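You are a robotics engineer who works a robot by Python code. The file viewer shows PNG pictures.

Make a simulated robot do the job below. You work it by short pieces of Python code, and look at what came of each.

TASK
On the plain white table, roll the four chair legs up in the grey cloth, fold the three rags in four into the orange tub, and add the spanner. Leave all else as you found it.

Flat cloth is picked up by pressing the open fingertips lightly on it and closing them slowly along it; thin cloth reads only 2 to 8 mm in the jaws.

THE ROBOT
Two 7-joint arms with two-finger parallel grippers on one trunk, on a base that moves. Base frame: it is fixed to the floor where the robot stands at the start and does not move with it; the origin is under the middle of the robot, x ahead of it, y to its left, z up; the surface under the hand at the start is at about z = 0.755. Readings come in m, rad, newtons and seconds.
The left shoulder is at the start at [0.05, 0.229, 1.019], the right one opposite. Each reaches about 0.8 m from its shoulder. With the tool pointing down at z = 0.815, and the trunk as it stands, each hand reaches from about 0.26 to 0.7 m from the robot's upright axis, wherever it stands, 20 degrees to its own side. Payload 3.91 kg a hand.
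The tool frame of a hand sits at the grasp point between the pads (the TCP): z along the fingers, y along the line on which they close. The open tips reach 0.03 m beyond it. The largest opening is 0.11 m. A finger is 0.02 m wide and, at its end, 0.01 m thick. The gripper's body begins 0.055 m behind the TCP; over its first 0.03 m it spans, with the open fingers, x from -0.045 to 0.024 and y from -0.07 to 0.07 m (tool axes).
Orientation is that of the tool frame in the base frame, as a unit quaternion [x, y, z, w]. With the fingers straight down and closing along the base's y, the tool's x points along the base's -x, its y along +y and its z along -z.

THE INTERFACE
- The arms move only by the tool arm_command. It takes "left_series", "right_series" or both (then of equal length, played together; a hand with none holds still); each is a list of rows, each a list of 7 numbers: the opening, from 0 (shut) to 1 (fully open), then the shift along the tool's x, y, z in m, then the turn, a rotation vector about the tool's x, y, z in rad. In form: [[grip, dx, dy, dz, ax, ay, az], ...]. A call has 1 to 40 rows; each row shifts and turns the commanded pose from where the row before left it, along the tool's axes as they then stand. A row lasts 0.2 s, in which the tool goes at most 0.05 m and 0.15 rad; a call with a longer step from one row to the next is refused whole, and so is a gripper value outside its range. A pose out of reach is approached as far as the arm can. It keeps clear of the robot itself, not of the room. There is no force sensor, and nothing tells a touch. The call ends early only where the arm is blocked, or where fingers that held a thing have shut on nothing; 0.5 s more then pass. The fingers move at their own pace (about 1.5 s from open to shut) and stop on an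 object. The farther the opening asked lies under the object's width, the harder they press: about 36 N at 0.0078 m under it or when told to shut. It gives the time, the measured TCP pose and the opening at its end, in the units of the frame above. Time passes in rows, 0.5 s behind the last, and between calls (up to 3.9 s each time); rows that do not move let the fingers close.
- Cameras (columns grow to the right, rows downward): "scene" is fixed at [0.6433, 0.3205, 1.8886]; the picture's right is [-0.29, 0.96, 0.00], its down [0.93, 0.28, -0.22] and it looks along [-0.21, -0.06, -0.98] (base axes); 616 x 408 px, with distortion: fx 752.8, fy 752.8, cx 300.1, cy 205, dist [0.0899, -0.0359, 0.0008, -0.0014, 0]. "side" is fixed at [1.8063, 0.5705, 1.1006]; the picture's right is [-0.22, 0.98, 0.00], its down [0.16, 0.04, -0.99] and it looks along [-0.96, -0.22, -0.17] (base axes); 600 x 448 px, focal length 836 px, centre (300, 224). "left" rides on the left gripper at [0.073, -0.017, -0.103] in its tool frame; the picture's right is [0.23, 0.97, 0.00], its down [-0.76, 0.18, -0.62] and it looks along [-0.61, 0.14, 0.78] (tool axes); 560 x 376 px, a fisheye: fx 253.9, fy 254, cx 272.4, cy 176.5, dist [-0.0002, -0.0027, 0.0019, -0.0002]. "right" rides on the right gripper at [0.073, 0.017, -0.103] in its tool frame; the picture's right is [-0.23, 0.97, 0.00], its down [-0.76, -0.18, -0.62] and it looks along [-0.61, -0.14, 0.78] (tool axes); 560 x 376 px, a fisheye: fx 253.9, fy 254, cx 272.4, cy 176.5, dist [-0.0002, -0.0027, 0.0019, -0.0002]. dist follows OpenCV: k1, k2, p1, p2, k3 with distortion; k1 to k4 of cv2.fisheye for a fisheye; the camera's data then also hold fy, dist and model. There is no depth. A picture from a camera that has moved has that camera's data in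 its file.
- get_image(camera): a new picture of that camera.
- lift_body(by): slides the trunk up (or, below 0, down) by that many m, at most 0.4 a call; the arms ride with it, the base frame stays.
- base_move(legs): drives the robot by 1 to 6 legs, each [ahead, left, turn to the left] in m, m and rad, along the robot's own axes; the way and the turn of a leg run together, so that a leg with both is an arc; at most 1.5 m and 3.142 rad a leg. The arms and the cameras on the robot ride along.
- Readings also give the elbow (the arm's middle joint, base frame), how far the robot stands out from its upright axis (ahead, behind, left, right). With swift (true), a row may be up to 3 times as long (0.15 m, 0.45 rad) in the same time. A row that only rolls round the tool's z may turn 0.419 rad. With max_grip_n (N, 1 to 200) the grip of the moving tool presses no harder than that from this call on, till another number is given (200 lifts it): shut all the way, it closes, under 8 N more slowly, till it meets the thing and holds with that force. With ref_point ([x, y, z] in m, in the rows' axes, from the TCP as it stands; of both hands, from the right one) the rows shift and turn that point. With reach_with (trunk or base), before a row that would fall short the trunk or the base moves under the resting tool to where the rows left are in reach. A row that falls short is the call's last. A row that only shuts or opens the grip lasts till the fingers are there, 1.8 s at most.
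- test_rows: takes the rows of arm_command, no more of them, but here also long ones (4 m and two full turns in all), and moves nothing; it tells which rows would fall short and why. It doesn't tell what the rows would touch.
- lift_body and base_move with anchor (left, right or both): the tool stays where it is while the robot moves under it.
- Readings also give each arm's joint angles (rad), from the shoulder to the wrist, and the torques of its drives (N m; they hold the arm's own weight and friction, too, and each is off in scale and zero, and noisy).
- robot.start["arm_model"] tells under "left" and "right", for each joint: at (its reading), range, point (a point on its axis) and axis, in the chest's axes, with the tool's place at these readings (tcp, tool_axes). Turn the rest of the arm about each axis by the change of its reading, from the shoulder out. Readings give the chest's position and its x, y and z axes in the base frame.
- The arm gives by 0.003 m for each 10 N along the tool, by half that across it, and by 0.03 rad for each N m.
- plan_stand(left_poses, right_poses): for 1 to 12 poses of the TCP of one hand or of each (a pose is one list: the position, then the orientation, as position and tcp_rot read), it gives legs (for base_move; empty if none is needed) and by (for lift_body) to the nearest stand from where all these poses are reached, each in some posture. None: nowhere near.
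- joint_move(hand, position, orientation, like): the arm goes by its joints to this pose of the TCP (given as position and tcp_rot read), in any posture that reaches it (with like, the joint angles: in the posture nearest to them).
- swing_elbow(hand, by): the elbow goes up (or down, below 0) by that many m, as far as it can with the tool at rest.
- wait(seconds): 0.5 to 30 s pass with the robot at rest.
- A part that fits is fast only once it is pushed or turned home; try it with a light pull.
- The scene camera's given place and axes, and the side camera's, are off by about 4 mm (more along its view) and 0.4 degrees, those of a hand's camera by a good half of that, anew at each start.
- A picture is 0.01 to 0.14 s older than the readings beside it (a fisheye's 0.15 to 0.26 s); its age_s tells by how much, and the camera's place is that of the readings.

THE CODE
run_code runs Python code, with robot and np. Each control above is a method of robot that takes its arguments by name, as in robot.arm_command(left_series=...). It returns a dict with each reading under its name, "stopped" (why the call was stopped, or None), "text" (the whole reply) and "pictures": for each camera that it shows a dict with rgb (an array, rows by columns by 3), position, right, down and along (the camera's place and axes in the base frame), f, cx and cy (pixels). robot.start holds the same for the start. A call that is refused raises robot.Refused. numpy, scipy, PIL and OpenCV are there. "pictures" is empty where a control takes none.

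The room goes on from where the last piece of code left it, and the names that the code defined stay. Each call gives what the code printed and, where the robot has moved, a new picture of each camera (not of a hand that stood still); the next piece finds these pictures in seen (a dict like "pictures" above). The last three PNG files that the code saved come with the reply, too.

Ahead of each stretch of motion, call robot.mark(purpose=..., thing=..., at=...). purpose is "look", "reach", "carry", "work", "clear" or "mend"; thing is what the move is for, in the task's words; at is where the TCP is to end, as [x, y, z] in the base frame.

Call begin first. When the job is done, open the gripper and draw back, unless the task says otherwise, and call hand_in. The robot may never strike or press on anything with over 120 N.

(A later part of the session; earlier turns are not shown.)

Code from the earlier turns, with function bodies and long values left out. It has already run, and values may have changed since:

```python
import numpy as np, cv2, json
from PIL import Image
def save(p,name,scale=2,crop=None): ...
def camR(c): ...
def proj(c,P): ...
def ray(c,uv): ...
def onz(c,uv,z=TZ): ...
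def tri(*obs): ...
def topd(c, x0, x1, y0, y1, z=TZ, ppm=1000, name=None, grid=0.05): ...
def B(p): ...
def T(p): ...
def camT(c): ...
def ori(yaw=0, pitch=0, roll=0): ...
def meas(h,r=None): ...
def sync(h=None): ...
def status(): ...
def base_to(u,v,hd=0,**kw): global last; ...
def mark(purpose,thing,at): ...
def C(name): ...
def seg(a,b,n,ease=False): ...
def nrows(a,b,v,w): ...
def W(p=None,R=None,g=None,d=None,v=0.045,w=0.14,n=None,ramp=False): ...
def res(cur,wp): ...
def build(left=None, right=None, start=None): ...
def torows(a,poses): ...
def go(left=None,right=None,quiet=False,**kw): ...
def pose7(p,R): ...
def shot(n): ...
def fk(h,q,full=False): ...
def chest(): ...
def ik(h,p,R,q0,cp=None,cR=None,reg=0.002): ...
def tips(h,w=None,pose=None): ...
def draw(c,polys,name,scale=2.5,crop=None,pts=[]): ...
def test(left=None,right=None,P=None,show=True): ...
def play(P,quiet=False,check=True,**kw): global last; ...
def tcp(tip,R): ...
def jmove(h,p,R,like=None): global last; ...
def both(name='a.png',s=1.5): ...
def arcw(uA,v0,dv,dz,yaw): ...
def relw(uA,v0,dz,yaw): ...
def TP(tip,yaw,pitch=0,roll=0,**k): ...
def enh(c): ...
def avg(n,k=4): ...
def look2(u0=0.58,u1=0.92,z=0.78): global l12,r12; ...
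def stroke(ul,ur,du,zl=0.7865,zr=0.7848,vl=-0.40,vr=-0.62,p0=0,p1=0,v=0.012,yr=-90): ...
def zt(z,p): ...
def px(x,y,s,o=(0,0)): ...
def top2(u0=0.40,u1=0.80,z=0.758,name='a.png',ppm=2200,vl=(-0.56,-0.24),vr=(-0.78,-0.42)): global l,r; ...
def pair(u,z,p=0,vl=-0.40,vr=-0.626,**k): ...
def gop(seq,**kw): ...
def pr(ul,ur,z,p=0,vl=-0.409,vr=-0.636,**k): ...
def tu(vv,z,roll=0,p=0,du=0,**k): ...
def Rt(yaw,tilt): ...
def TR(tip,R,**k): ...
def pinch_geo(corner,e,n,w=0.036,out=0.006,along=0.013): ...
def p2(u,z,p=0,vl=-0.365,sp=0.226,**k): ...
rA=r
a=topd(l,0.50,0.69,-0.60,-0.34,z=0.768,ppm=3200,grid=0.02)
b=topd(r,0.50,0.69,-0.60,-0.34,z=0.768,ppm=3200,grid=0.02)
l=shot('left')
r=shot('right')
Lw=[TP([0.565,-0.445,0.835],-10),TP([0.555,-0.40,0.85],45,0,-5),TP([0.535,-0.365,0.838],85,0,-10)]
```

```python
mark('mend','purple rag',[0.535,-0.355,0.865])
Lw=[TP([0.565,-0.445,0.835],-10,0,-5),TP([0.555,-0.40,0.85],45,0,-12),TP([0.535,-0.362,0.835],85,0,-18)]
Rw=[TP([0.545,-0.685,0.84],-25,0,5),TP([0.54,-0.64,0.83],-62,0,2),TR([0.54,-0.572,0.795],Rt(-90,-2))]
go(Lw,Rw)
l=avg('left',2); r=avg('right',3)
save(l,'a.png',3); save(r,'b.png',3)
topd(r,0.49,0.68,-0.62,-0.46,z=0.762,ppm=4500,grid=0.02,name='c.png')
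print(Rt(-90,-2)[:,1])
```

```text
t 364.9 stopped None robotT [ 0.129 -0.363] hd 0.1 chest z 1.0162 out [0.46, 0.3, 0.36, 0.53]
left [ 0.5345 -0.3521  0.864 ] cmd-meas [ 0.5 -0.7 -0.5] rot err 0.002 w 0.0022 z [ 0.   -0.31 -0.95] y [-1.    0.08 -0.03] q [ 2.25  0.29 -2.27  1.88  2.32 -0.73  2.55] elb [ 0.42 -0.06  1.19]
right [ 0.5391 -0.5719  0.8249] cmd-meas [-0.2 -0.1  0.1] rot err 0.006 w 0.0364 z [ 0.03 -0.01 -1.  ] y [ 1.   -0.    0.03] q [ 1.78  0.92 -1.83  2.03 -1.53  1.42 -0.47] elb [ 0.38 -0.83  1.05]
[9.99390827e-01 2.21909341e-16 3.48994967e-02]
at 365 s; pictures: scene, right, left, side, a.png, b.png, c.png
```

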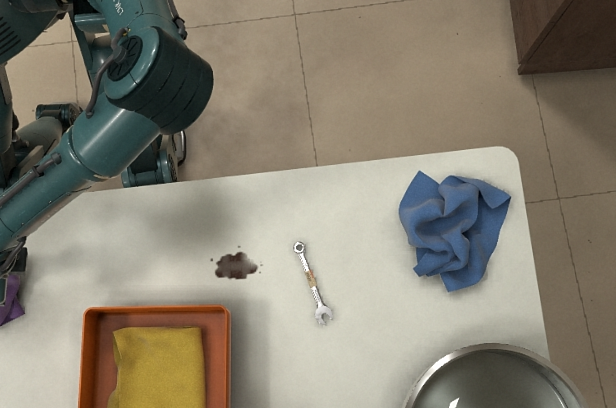

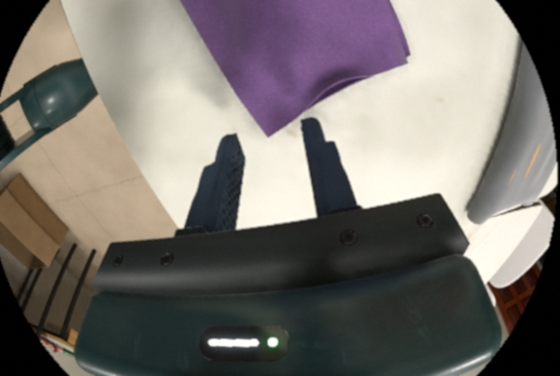

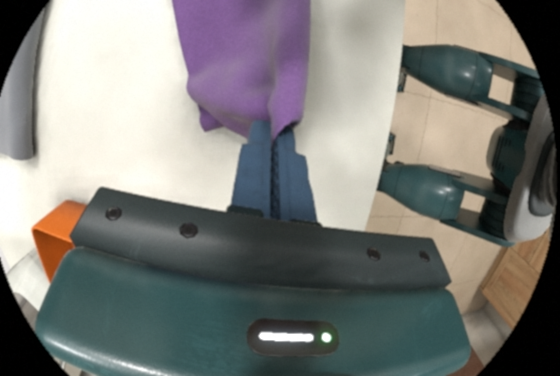

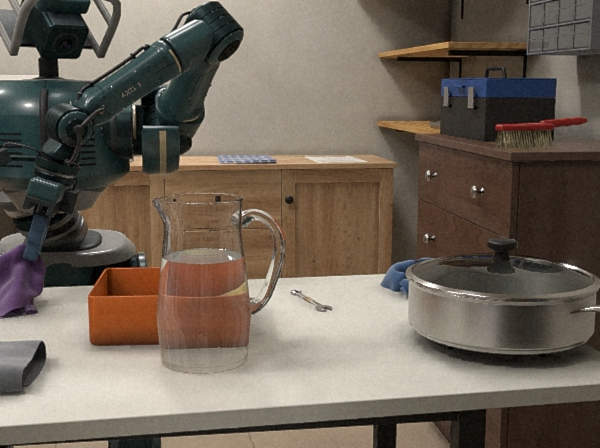

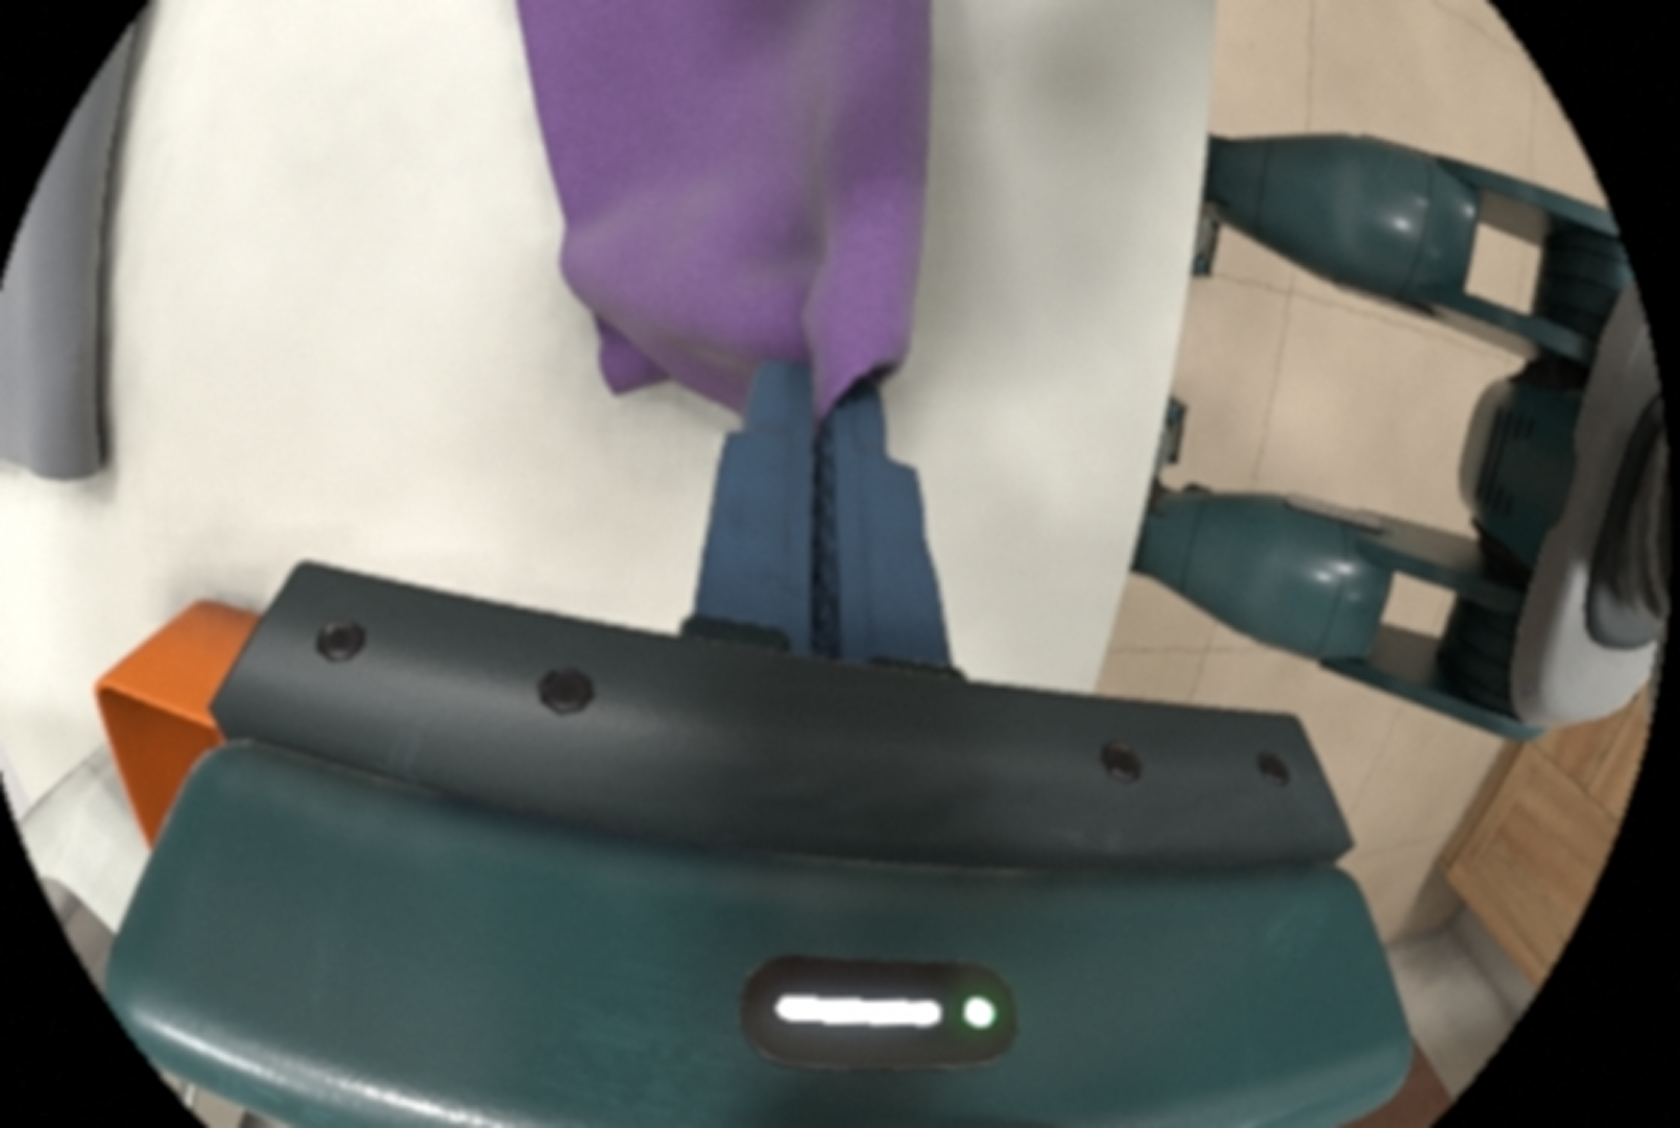

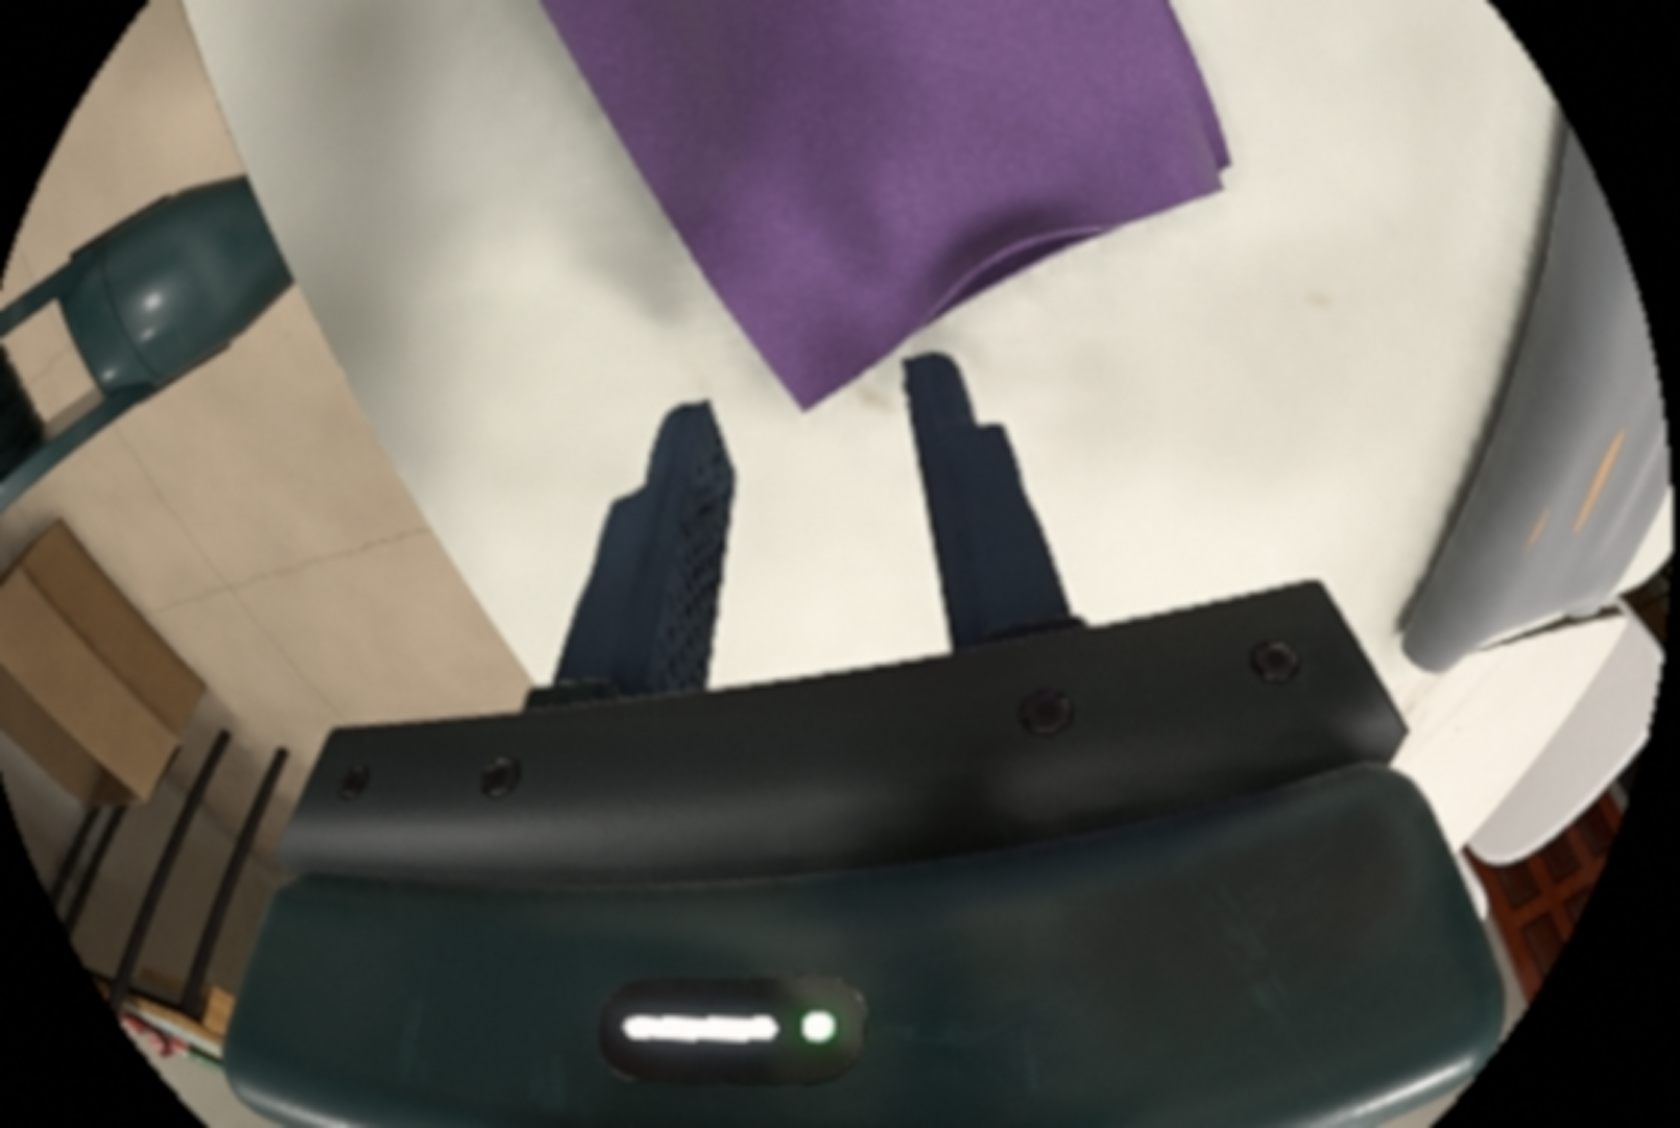

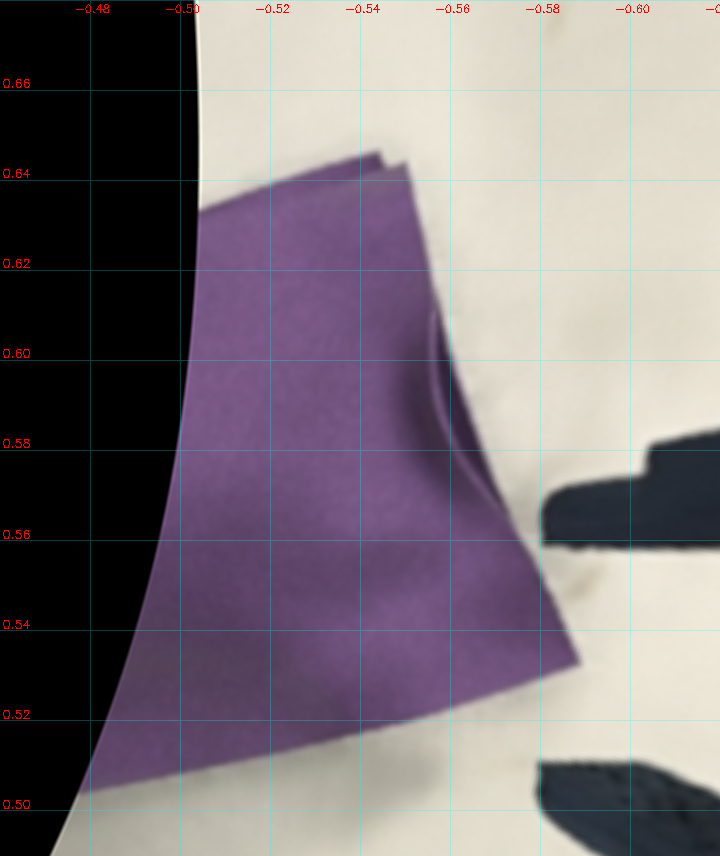

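```python
cR,fR,yR=pinch_geo((0.5325,-0.587),(-0.29,0.957),(-0.957,-0.29),w=0.03,out=0.004,along=0.016); yR-=180; RR=Rt(yR,-2.5); print(cR,fR,yR)
mark('mend','purple rag',[fR[0],fR[1],0.786])
go(right=[TR([*cR,0.767],RR,g=0.03/0.11,v=0.016),TR([*cR,0.755],RR,v=0.006),TR([*fR,0.7548],Rt(yR,-5),g=0,n=5,ramp=True),W(n=2)])
r=shot('right'); save(r,'a.png',4,(130,0,430,230))
mark('mend','purple rag',[0.62,-0.57,0.94])
go([TP([0.54,-0.36,0.845],88,0,-17,v=0.02),TP([0.565,-0.35,0.89],90,0,-14,v=0.03),TP([0.62,-0.346,0.915],90,0,-12,v=0.03)],
   [TP([fR[0],fR[1]-0.002,0.785],-78,0,2,v=0.02),TP([0.565,-0.57,0.87],-88,0,8,v=0.03),TP([0.62,-0.57,0.915],-90,0,12,v=0.03)])
both('b.png',1.6)
save(enh(avg('side',3)),'c.png',6,(0,150,130,340))
```

```text
[ 0.53838715 -0.56849753] [ 0.55178549 -0.56443742] -73.1416012322617
t 367.4 stopped None robotT [ 0.129 -0.363] hd 0.1 chest z 1.0162 out [0.48, 0.3, 0.36, 0.53]
left [ 0.5344 -0.3522  0.8641] cmd-meas [ 0.6 -0.6 -0.6] rot err 0.003 w 0.0022 z [ 0.   -0.31 -0.95] y [-1.    0.08 -0.03] q [ 2.24  0.29 -2.27  1.88  2.32 -0.73  2.55] elb [ 0.42 -0.06  1.19]
right [ 0.5492 -0.5646  0.7872] cmd-meas [ 0.1 -0.6 -2.5] rot err 0.005 w 0.0027 z [ 0.08  0.03 -1.  ] y [0.95 0.29 0.09] q [ 1.69  0.9  -1.85  2.02 -1.65  1.31 -0.75] elb [ 0.38 -0.82  1.04]
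t 369.6 stopped None robotT [ 0.129 -0.363] hd 0.1 chest z 1.0171 out [0.55, 0.3, 0.35, 0.51]
left [ 0.6192 -0.3398  0.9446] cmd-meas [ 0.8  0.1 -0.3] rot err 0.003 w 0.0022 z [ 0.   -0.21 -0.98] y [-1.  0. -0.] q [ 2.2   0.24 -2.14  1.43  2.39 -1.17  2.45] elb [ 0.43 -0.08  1.19]
right [ 0.6198 -0.5755  0.9446] cmd-meas [ 0.2 -0.8 -0.3] rot err 0.003 w 0.0027 z [ 0.    0.21 -0.98] y [1. 0. 0.] q [ 1.88  0.83 -1.65  1.58 -1.21  1.57 -0.8 ] elb [ 0.39 -0.81  1.08]
at 371 s; pictures: scene, right, left, side, a.png, b.png, c.png
```

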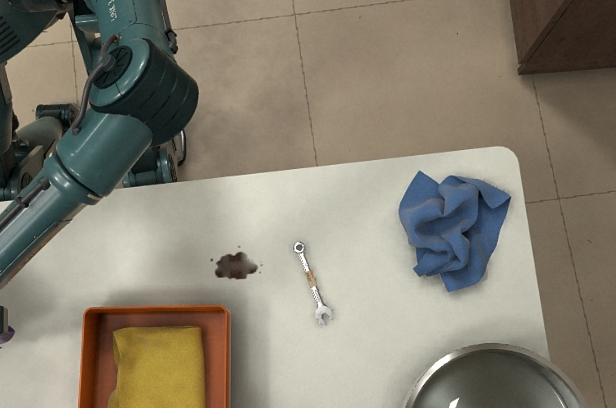

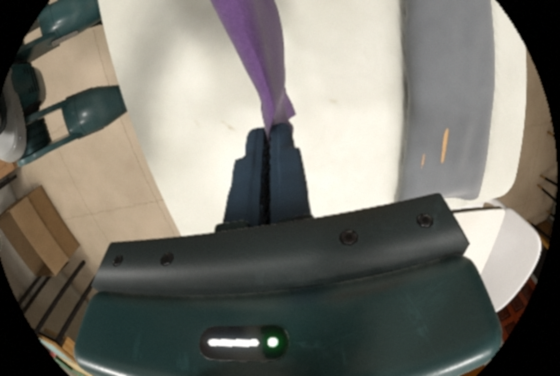

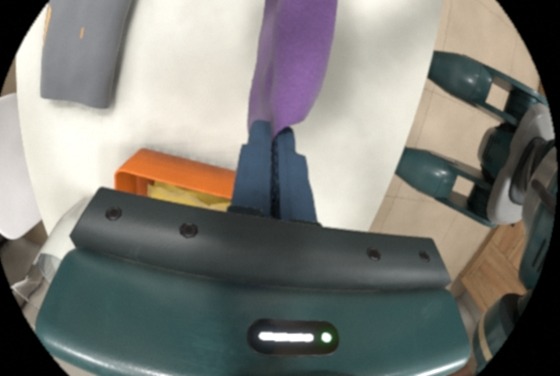

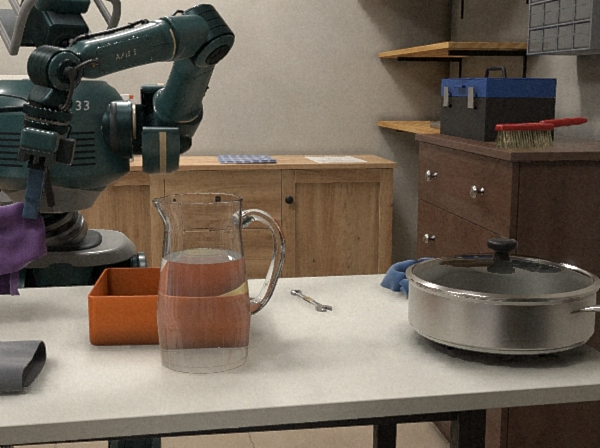

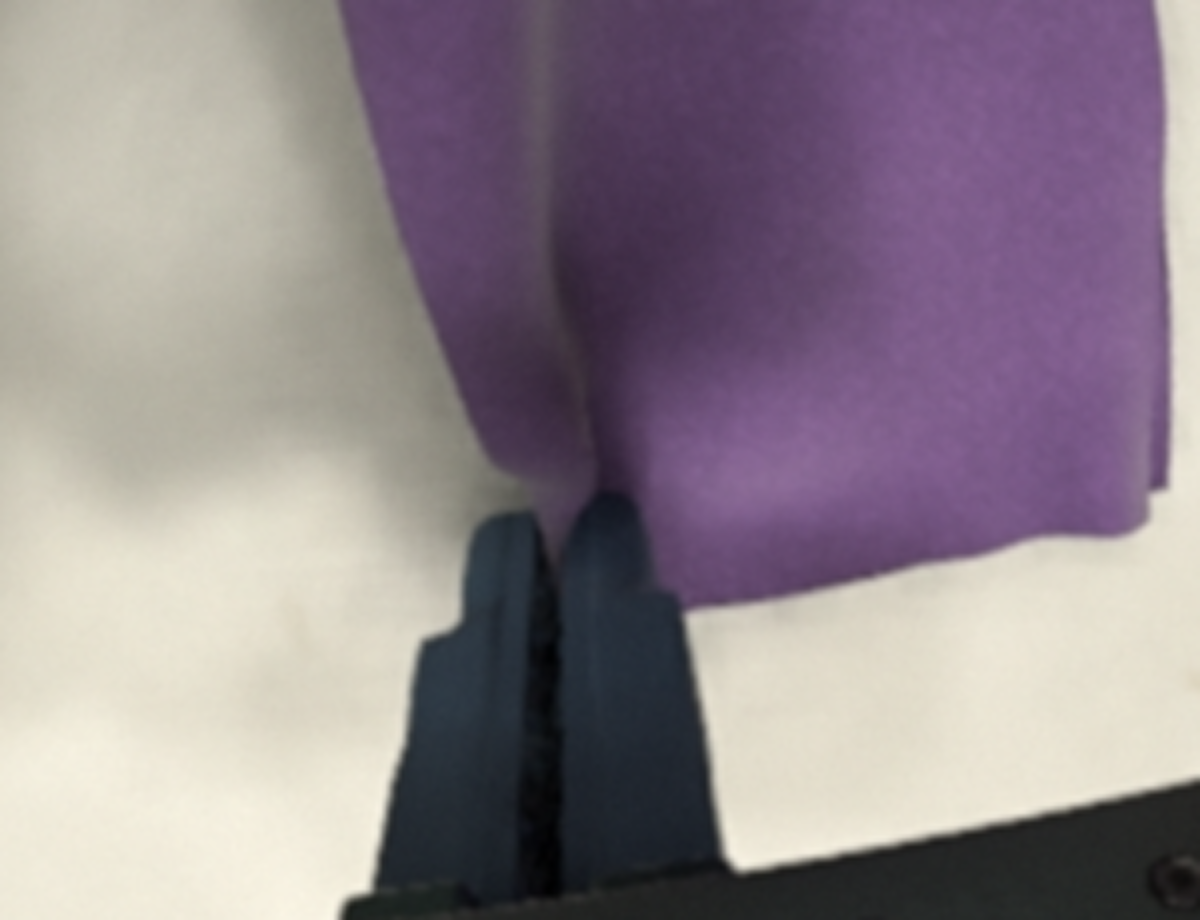

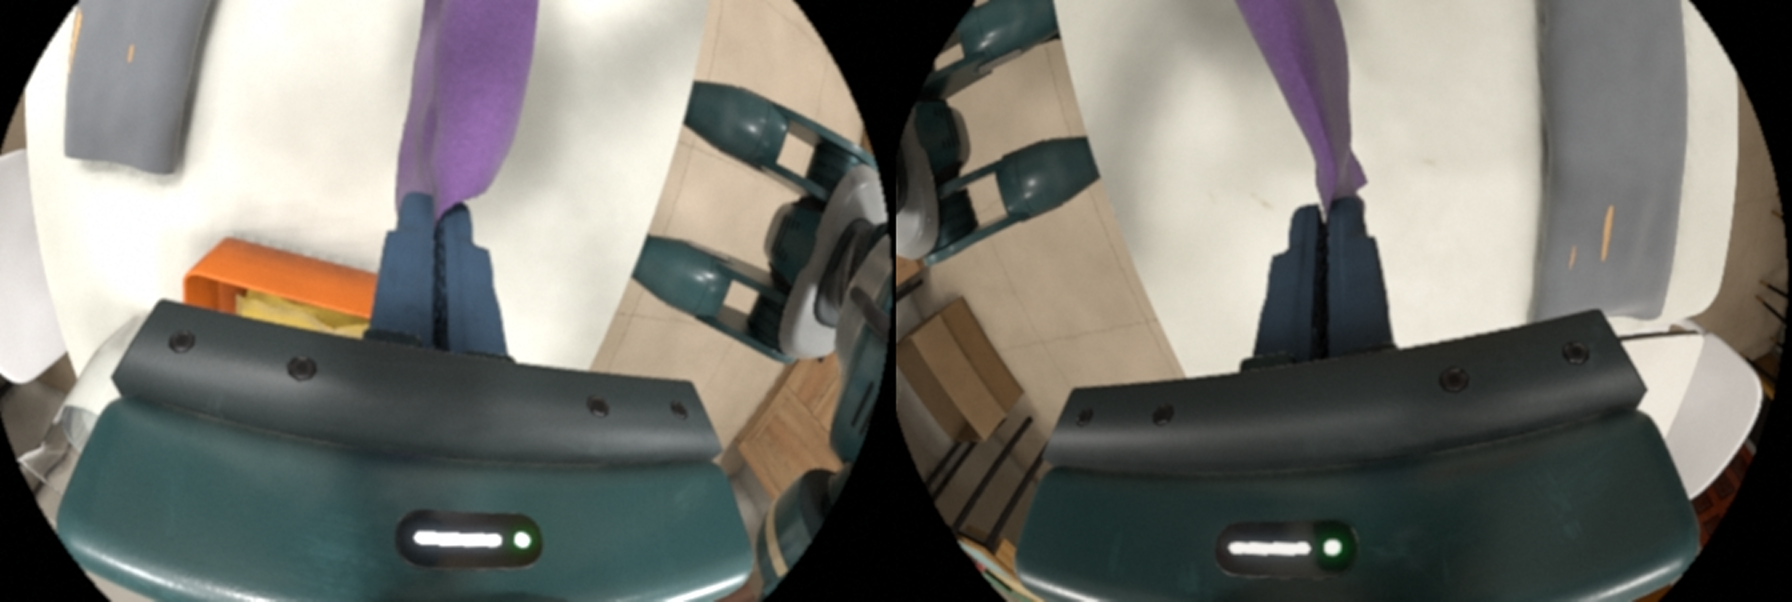

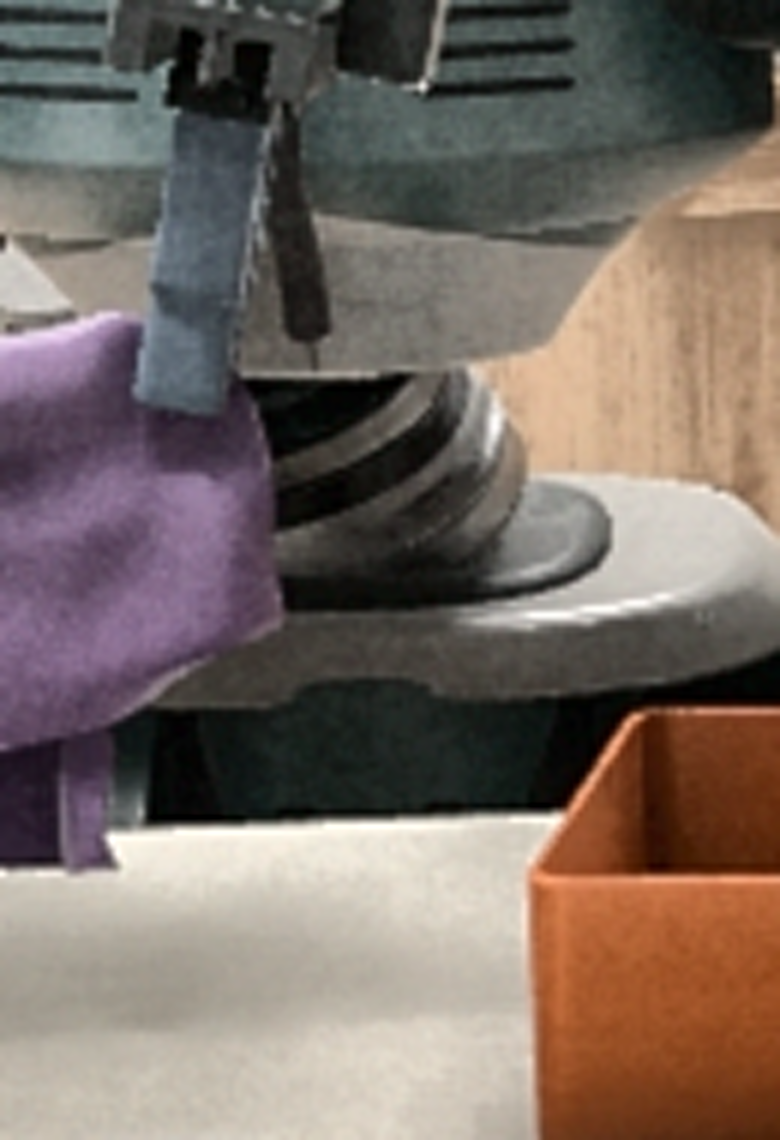

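```python
mark('mend','purple rag',[0.62,-0.55,0.97])
def p3(u,z,p=0,vl=-0.346,sp=0.224,**k): return TP([u,vl,z],90,p,-12,**k),TP([u,vl-sp,z],-90,p,12,**k)
kk=dict(v=0.14,w=0.44,n=1)
seq=[p3(0.60,0.95,vl=-0.33,**kk),p3(0.56,0.96,vl=-0.32,**kk),p3(0.65,0.95,vl=-0.32,**kk),p3(0.56,0.96,vl=-0.32,**kk),p3(0.65,0.94,vl=-0.32,**kk),p3(0.61,0.93,vl=-0.32,**kk),(W(n=3),W(n=3))]
gop(seq,swift=True)
both('b.png',1.6)
save(enh(avg('side',3)),'c.png',6,(0,150,130,340))
```

```text
t 372.7 stopped None robotT [ 0.129 -0.363] hd 0.1 chest z 1.0161 out [0.54, 0.3, 0.39, 0.5]
left [ 0.6094 -0.314   0.9601] cmd-meas [ 0.6  0.2 -0.8] rot err 0.001 w 0.0022 z [-0.   -0.21 -0.98] y [-1.  0.  0.] q [ 2.2   0.35 -2.07  1.5   2.32 -1.24  2.48] elb [ 0.42 -0.04  1.18]
right [ 0.61   -0.5499  0.9596] cmd-meas [ 0.  -0.3 -0.3] rot err 0.002 w 0.0027 z [-0.    0.21 -0.98] y [ 1.  0. -0.] q [ 1.92  0.78 -1.66  1.61 -1.18  1.57 -0.72] elb [ 0.4 -0.8  1.1]
at 374 s; pictures: scene, right, left, side, b.png, c.png
```

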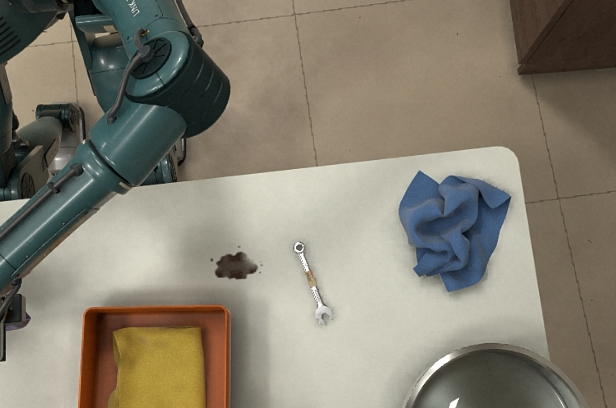

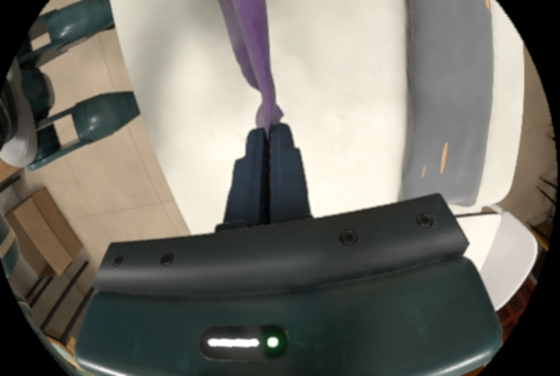

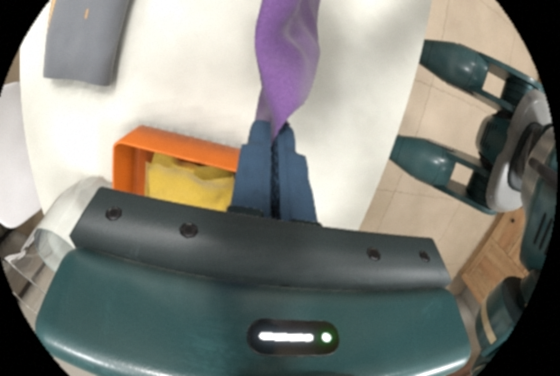

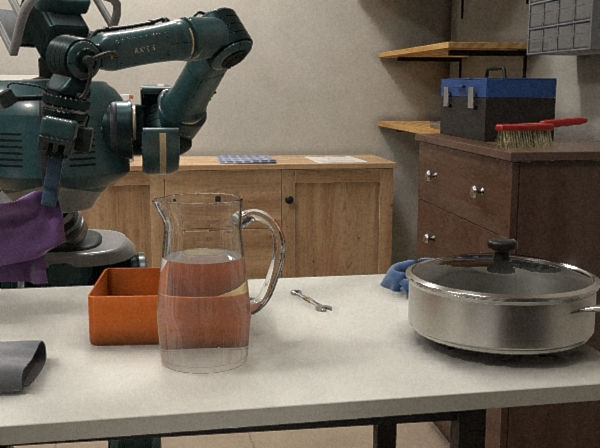

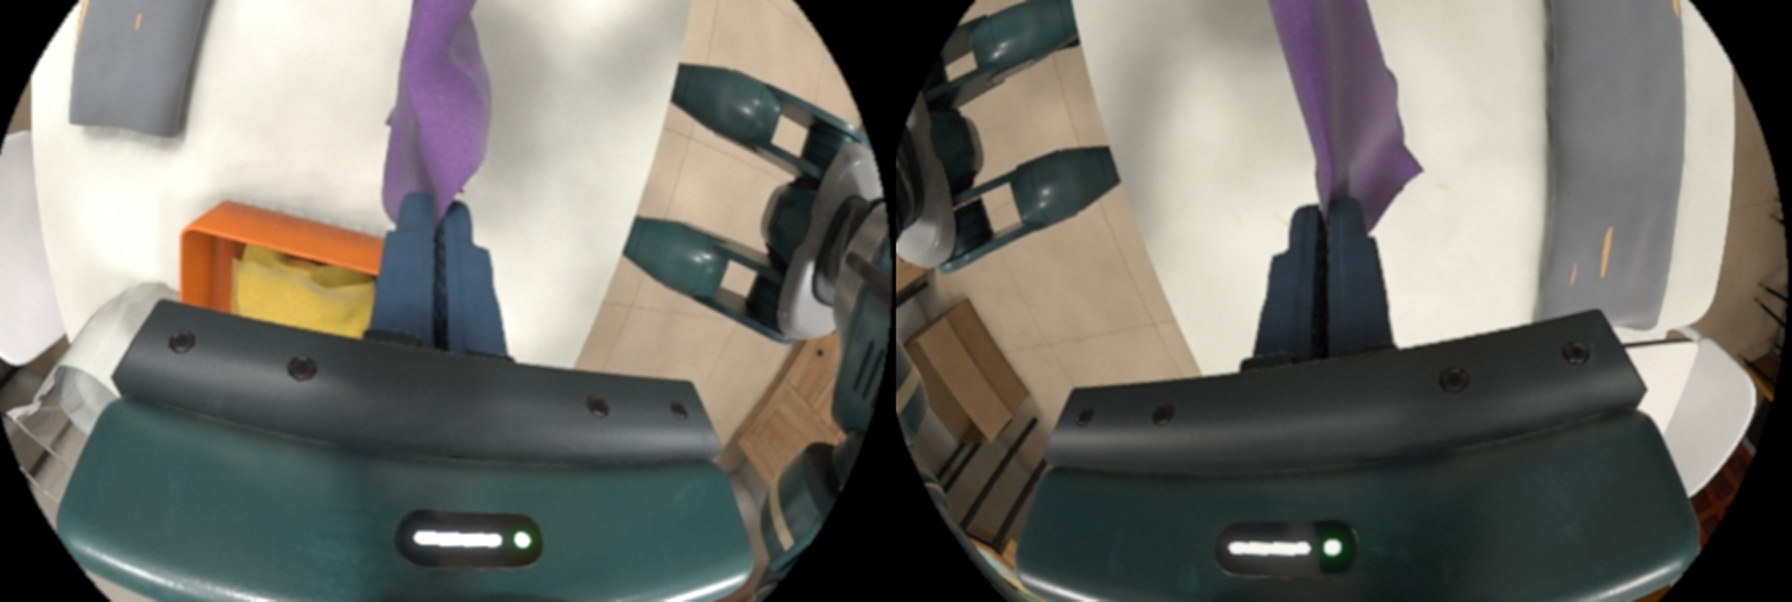

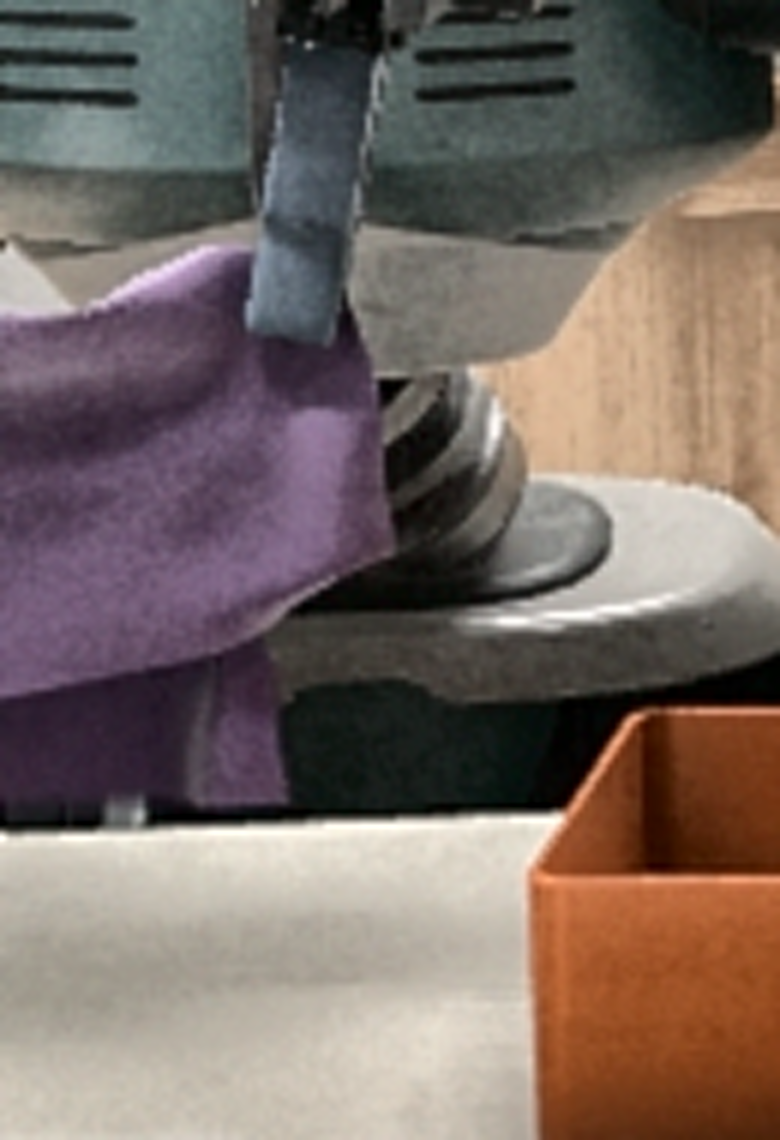

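```python
mark('mend','purple rag',[0.465,-0.35,0.80])
def p4(ul,ur,z,p=0,vl=-0.35,sp=0.224,**k):
    dv=np.sqrt(sp**2-(ul-ur)**2); a=np.degrees(np.arctan2(ur-ul,dv))
    return TP([ul,vl,z],90+a,p,-12,**k),TP([ur,vl-dv,z],-90+a,p,12,**k)
seq=[p4(0.66,0.675,0.91,0,v=0.025),p4(0.655,0.675,0.888,3,v=0.015),p4(0.61,0.64,0.858,8,v=0.025),p4(0.545,0.585,0.815,12,v=0.025),p4(0.468,0.52,0.772,16,v=0.022)]
gop(seq)
both('b.png',1.6)
top2(0.42,0.72,z=0.76,vl=(-0.56,-0.26),vr=(-0.64,-0.34),ppm=2800)
save(avg('scene',2),'c.png',5,(0,200,140,380))
```

```text
17 rows: left hand would fall short: row 14, 15, 16, 17 (row 14: joint 3, 7 at its end (1 is at the shoulder); short by 0.01 m and 0.017 rad; another posture of the arm reaches the last pose; with reach_with the robot looks for a place from which the rows are in reach)
Traceback (most recent call last):
  File "code149", line 6, in <module>
    gop(seq)
    ~~~^^^^^
  File "code95", line 4, in gop
    return go([s[0] for s in seq],[s[1] for s in seq],**kw)
  File "code6", line 58, in go
    def go(left=None,right=None,quiet=False,**kw): return play(build(left,right),quiet,**kw)
                                                          ~~~~^^^^^^^^^^^^^^^^^^^^^^^^^^^^^^
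  File "code21", line 14, in play
    if check and not test(P=P,show=False): raise RuntimeError('not in reach; nothing moved')
                                           ^^^^^^^^^^^^^^^^^^^^^^^^^^^^^^^^^^^^^^^^^^^^^^^^^
RuntimeError: not in reach; nothing moved
at 374 s; pictures: scene, side
```

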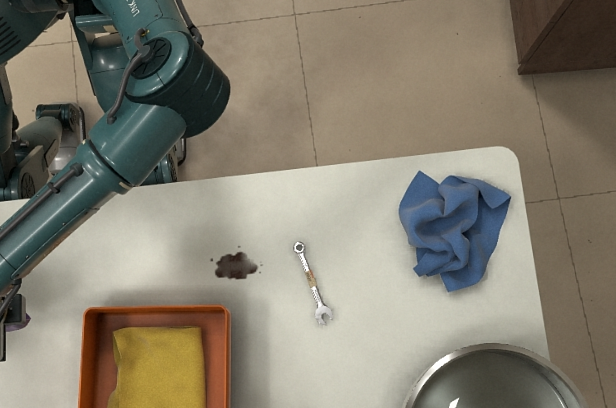

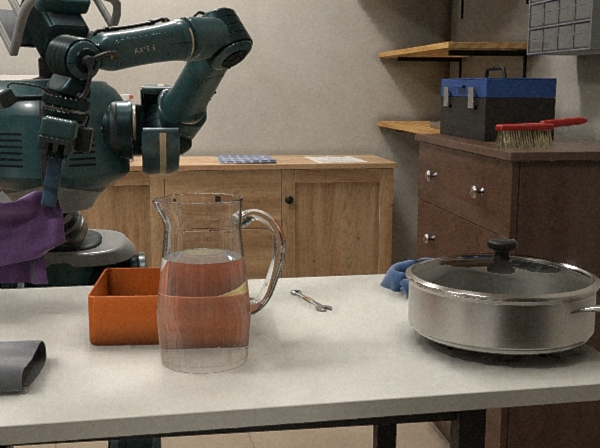

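```python
def p4(ul,ur,z,p=0,vl=-0.35,sp=0.224,**k):
    dv=np.sqrt(sp**2-(ul-ur)**2); a=np.degrees(np.arctan2(ur-ul,dv))
    return TP([ul,vl,z],88-a*0.4,p*0.6,-12,**k),TP([ur,vl-dv,z],-90+a,p,12,**k)
seq=[p4(0.665,0.68,0.91,0,v=0.025),p4(0.66,0.68,0.888,3,v=0.015),p4(0.615,0.645,0.858,8,v=0.025),p4(0.55,0.59,0.815,12,v=0.025),p4(0.478,0.53,0.772,16,v=0.022)]
gop(seq)
both('b.png',1.6)
top2(0.42,0.72,z=0.76,vl=(-0.56,-0.26),vr=(-0.64,-0.34),ppm=2800)
save(avg('scene',2),'c.png',5,(0,200,140,380))
```

```text
t 379.6 stopped None robotT [ 0.129 -0.363] hd 0.1 chest z 1.017 out [0.44, 0.3, 0.3, 0.57]
left [ 0.4724 -0.3434  0.801 ] cmd-meas [ 0.6 -0.4 -0.1] rot err 0.005 w 0.0022 z [ 0.17 -0.2  -0.96] y [-0.98  0.09 -0.19] q [ 2.5  -0.13 -2.55  2.19  2.05 -0.18  3.04] elb [ 0.37 -0.18  1.25]
right [ 0.5221 -0.5738  0.8008] cmd-meas [-0.4 -0.1 -0.6] rot err 0.003 w 0.0027 z [ 0.27  0.2  -0.94] y [0.94 0.17 0.31] q [ 1.67  1.16 -1.82  2.26 -1.82  1.12 -0.62] elb [ 0.32 -0.87  1.03]
at 380 s; pictures: scene, right, left, side, b.png, a.png, c.png
```

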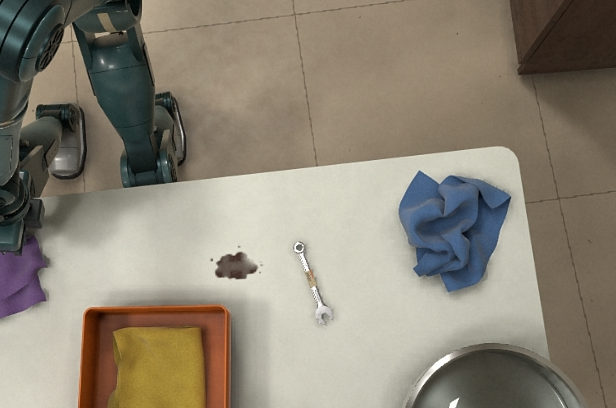

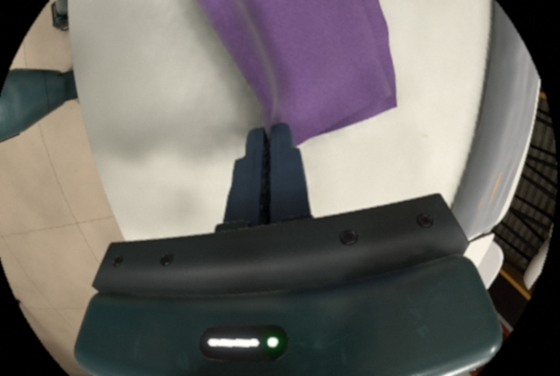

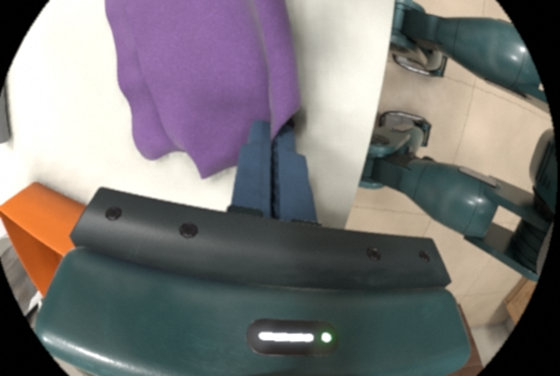

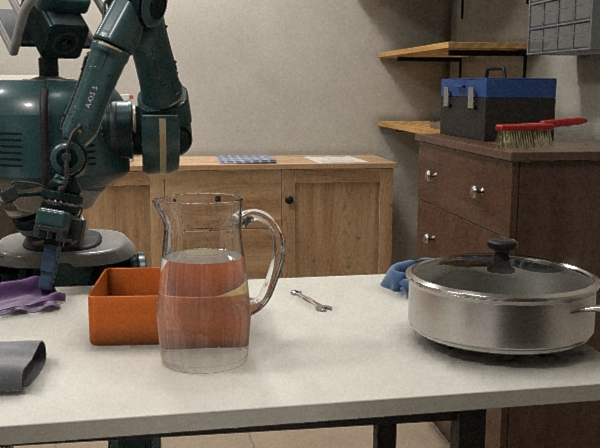

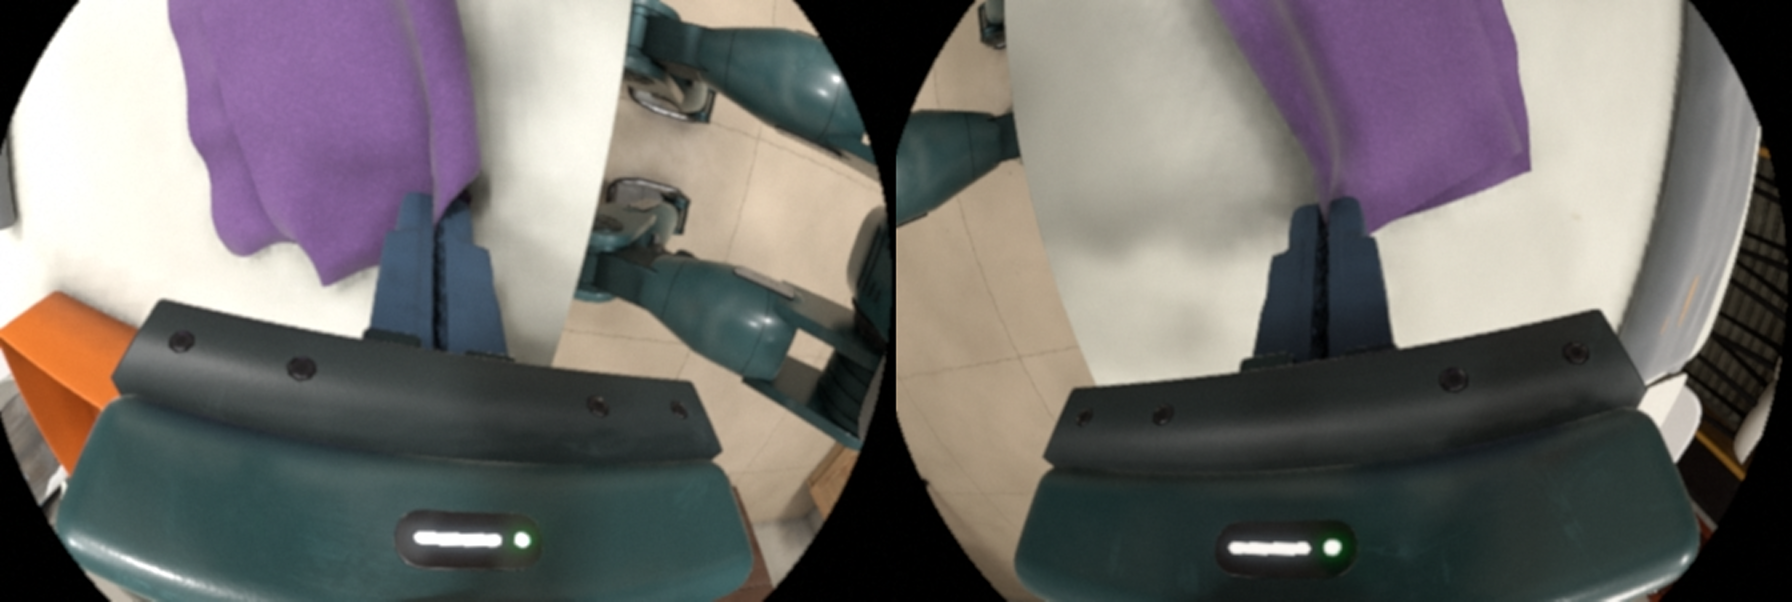

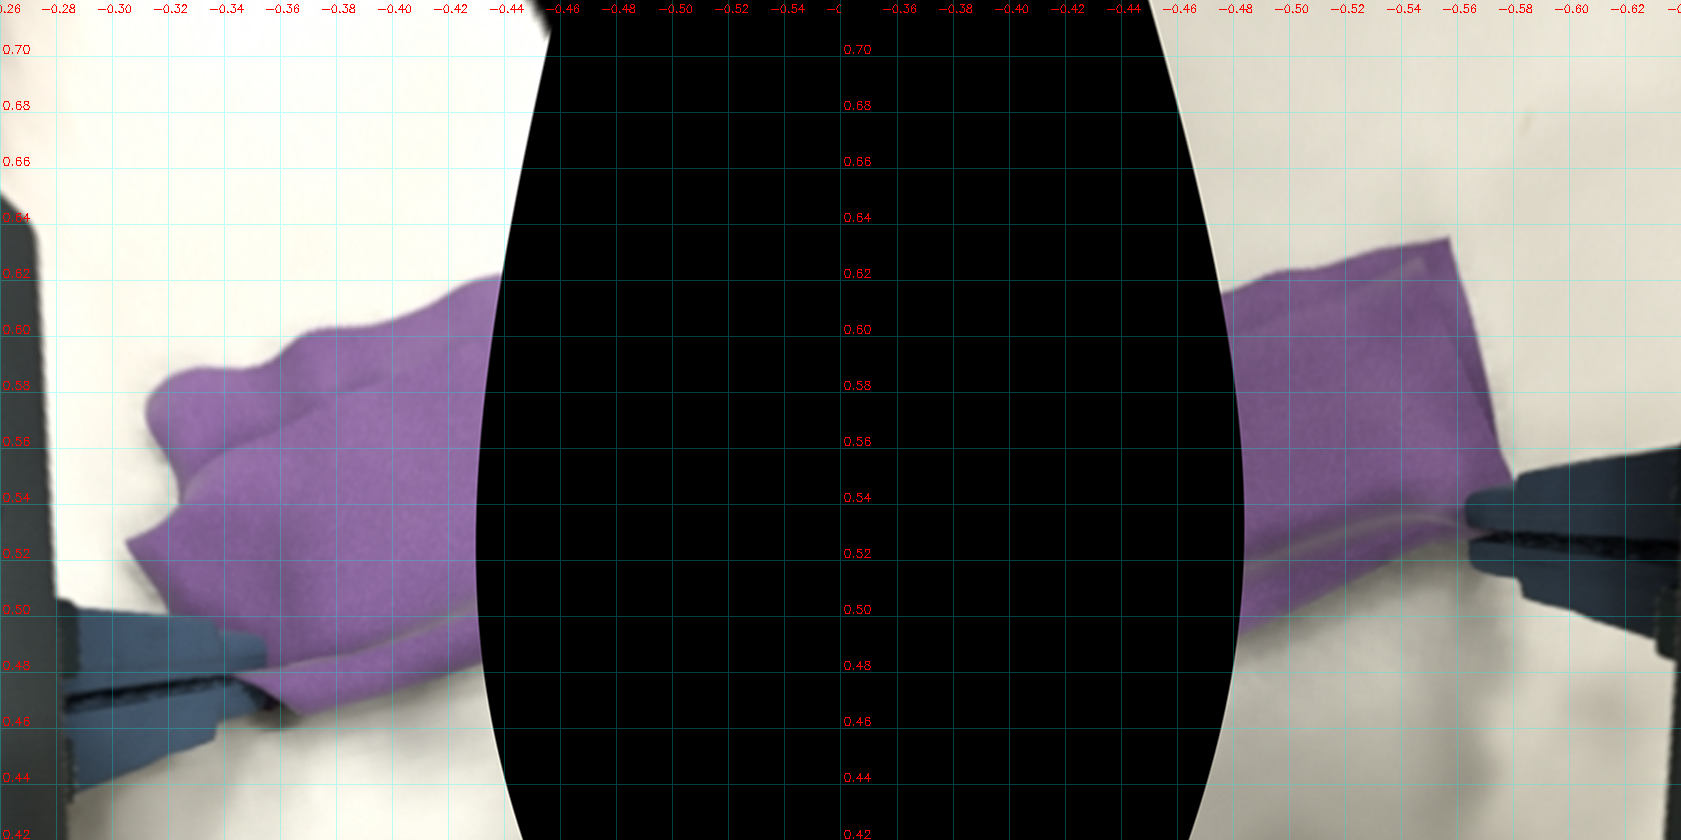

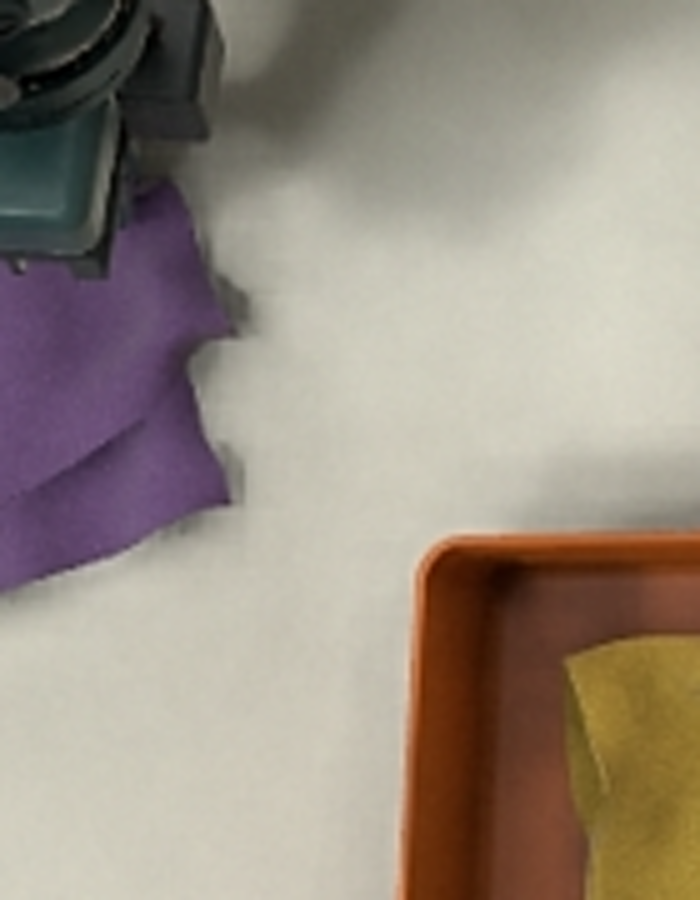

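```python
mark('mend','purple rag',[0.525,-0.315,0.835])
Lw=[TP([0.468,-0.35,0.771],80,4,-10,g=0.03/0.11,n=3,ramp=True),TP([0.455,-0.35,0.772],76,0,-8,v=0.012),TP([0.46,-0.345,0.805],72,0,-6,v=0.02),TP([0.52,-0.315,0.81],75,0,0,g=0.045/0.11,v=0.03)]
Rw=[TP([0.518,-0.569,0.770],-77,8,10,g=0.03/0.11,n=3,ramp=True),TP([0.497,-0.573,0.769],-77,0,8,v=0.012),TP([0.497,-0.575,0.80],-60,0,5,v=0.02),TP([0.555,-0.585,0.835],-15,0,3,g=0.04/0.11,v=0.03)]
go(Lw,Rw)
both('b.png',1.6)
top2(0.42,0.70,z=0.761,vl=(-0.50,-0.26),vr=(-0.64,-0.30),ppm=2900)
save(avg('scene',2),'c.png',5,(0,200,140,380))
```

```text
t 382.9 stopped None robotT [ 0.129 -0.363] hd 0.1 chest z 1.0165 out [0.48, 0.3, 0.32, 0.53]
left [ 0.5198 -0.3147  0.8397] cmd-meas [ 0.2 -0.3  0.3] rot err 0.003 w 0.0454 z [ 0.  0. -1.] y [-0.97  0.26 -0.  ] q [ 2.31  0.15 -2.36  1.9   2.25 -0.87  2.49] elb [ 0.41 -0.1   1.21]
right [ 0.5549 -0.5865  0.8651] cmd-meas [ 0.1 -0.  -0.1] rot err 0.005 w 0.04 z [-0.01  0.05 -1.  ] y [0.26 0.97 0.05] q [ 1.81  0.95 -1.74  1.93 -1.4   1.5  -1.91] elb [ 0.37 -0.83  1.06]
at 383 s; pictures: scene, right, left, side, b.png, a.png, c.png
```

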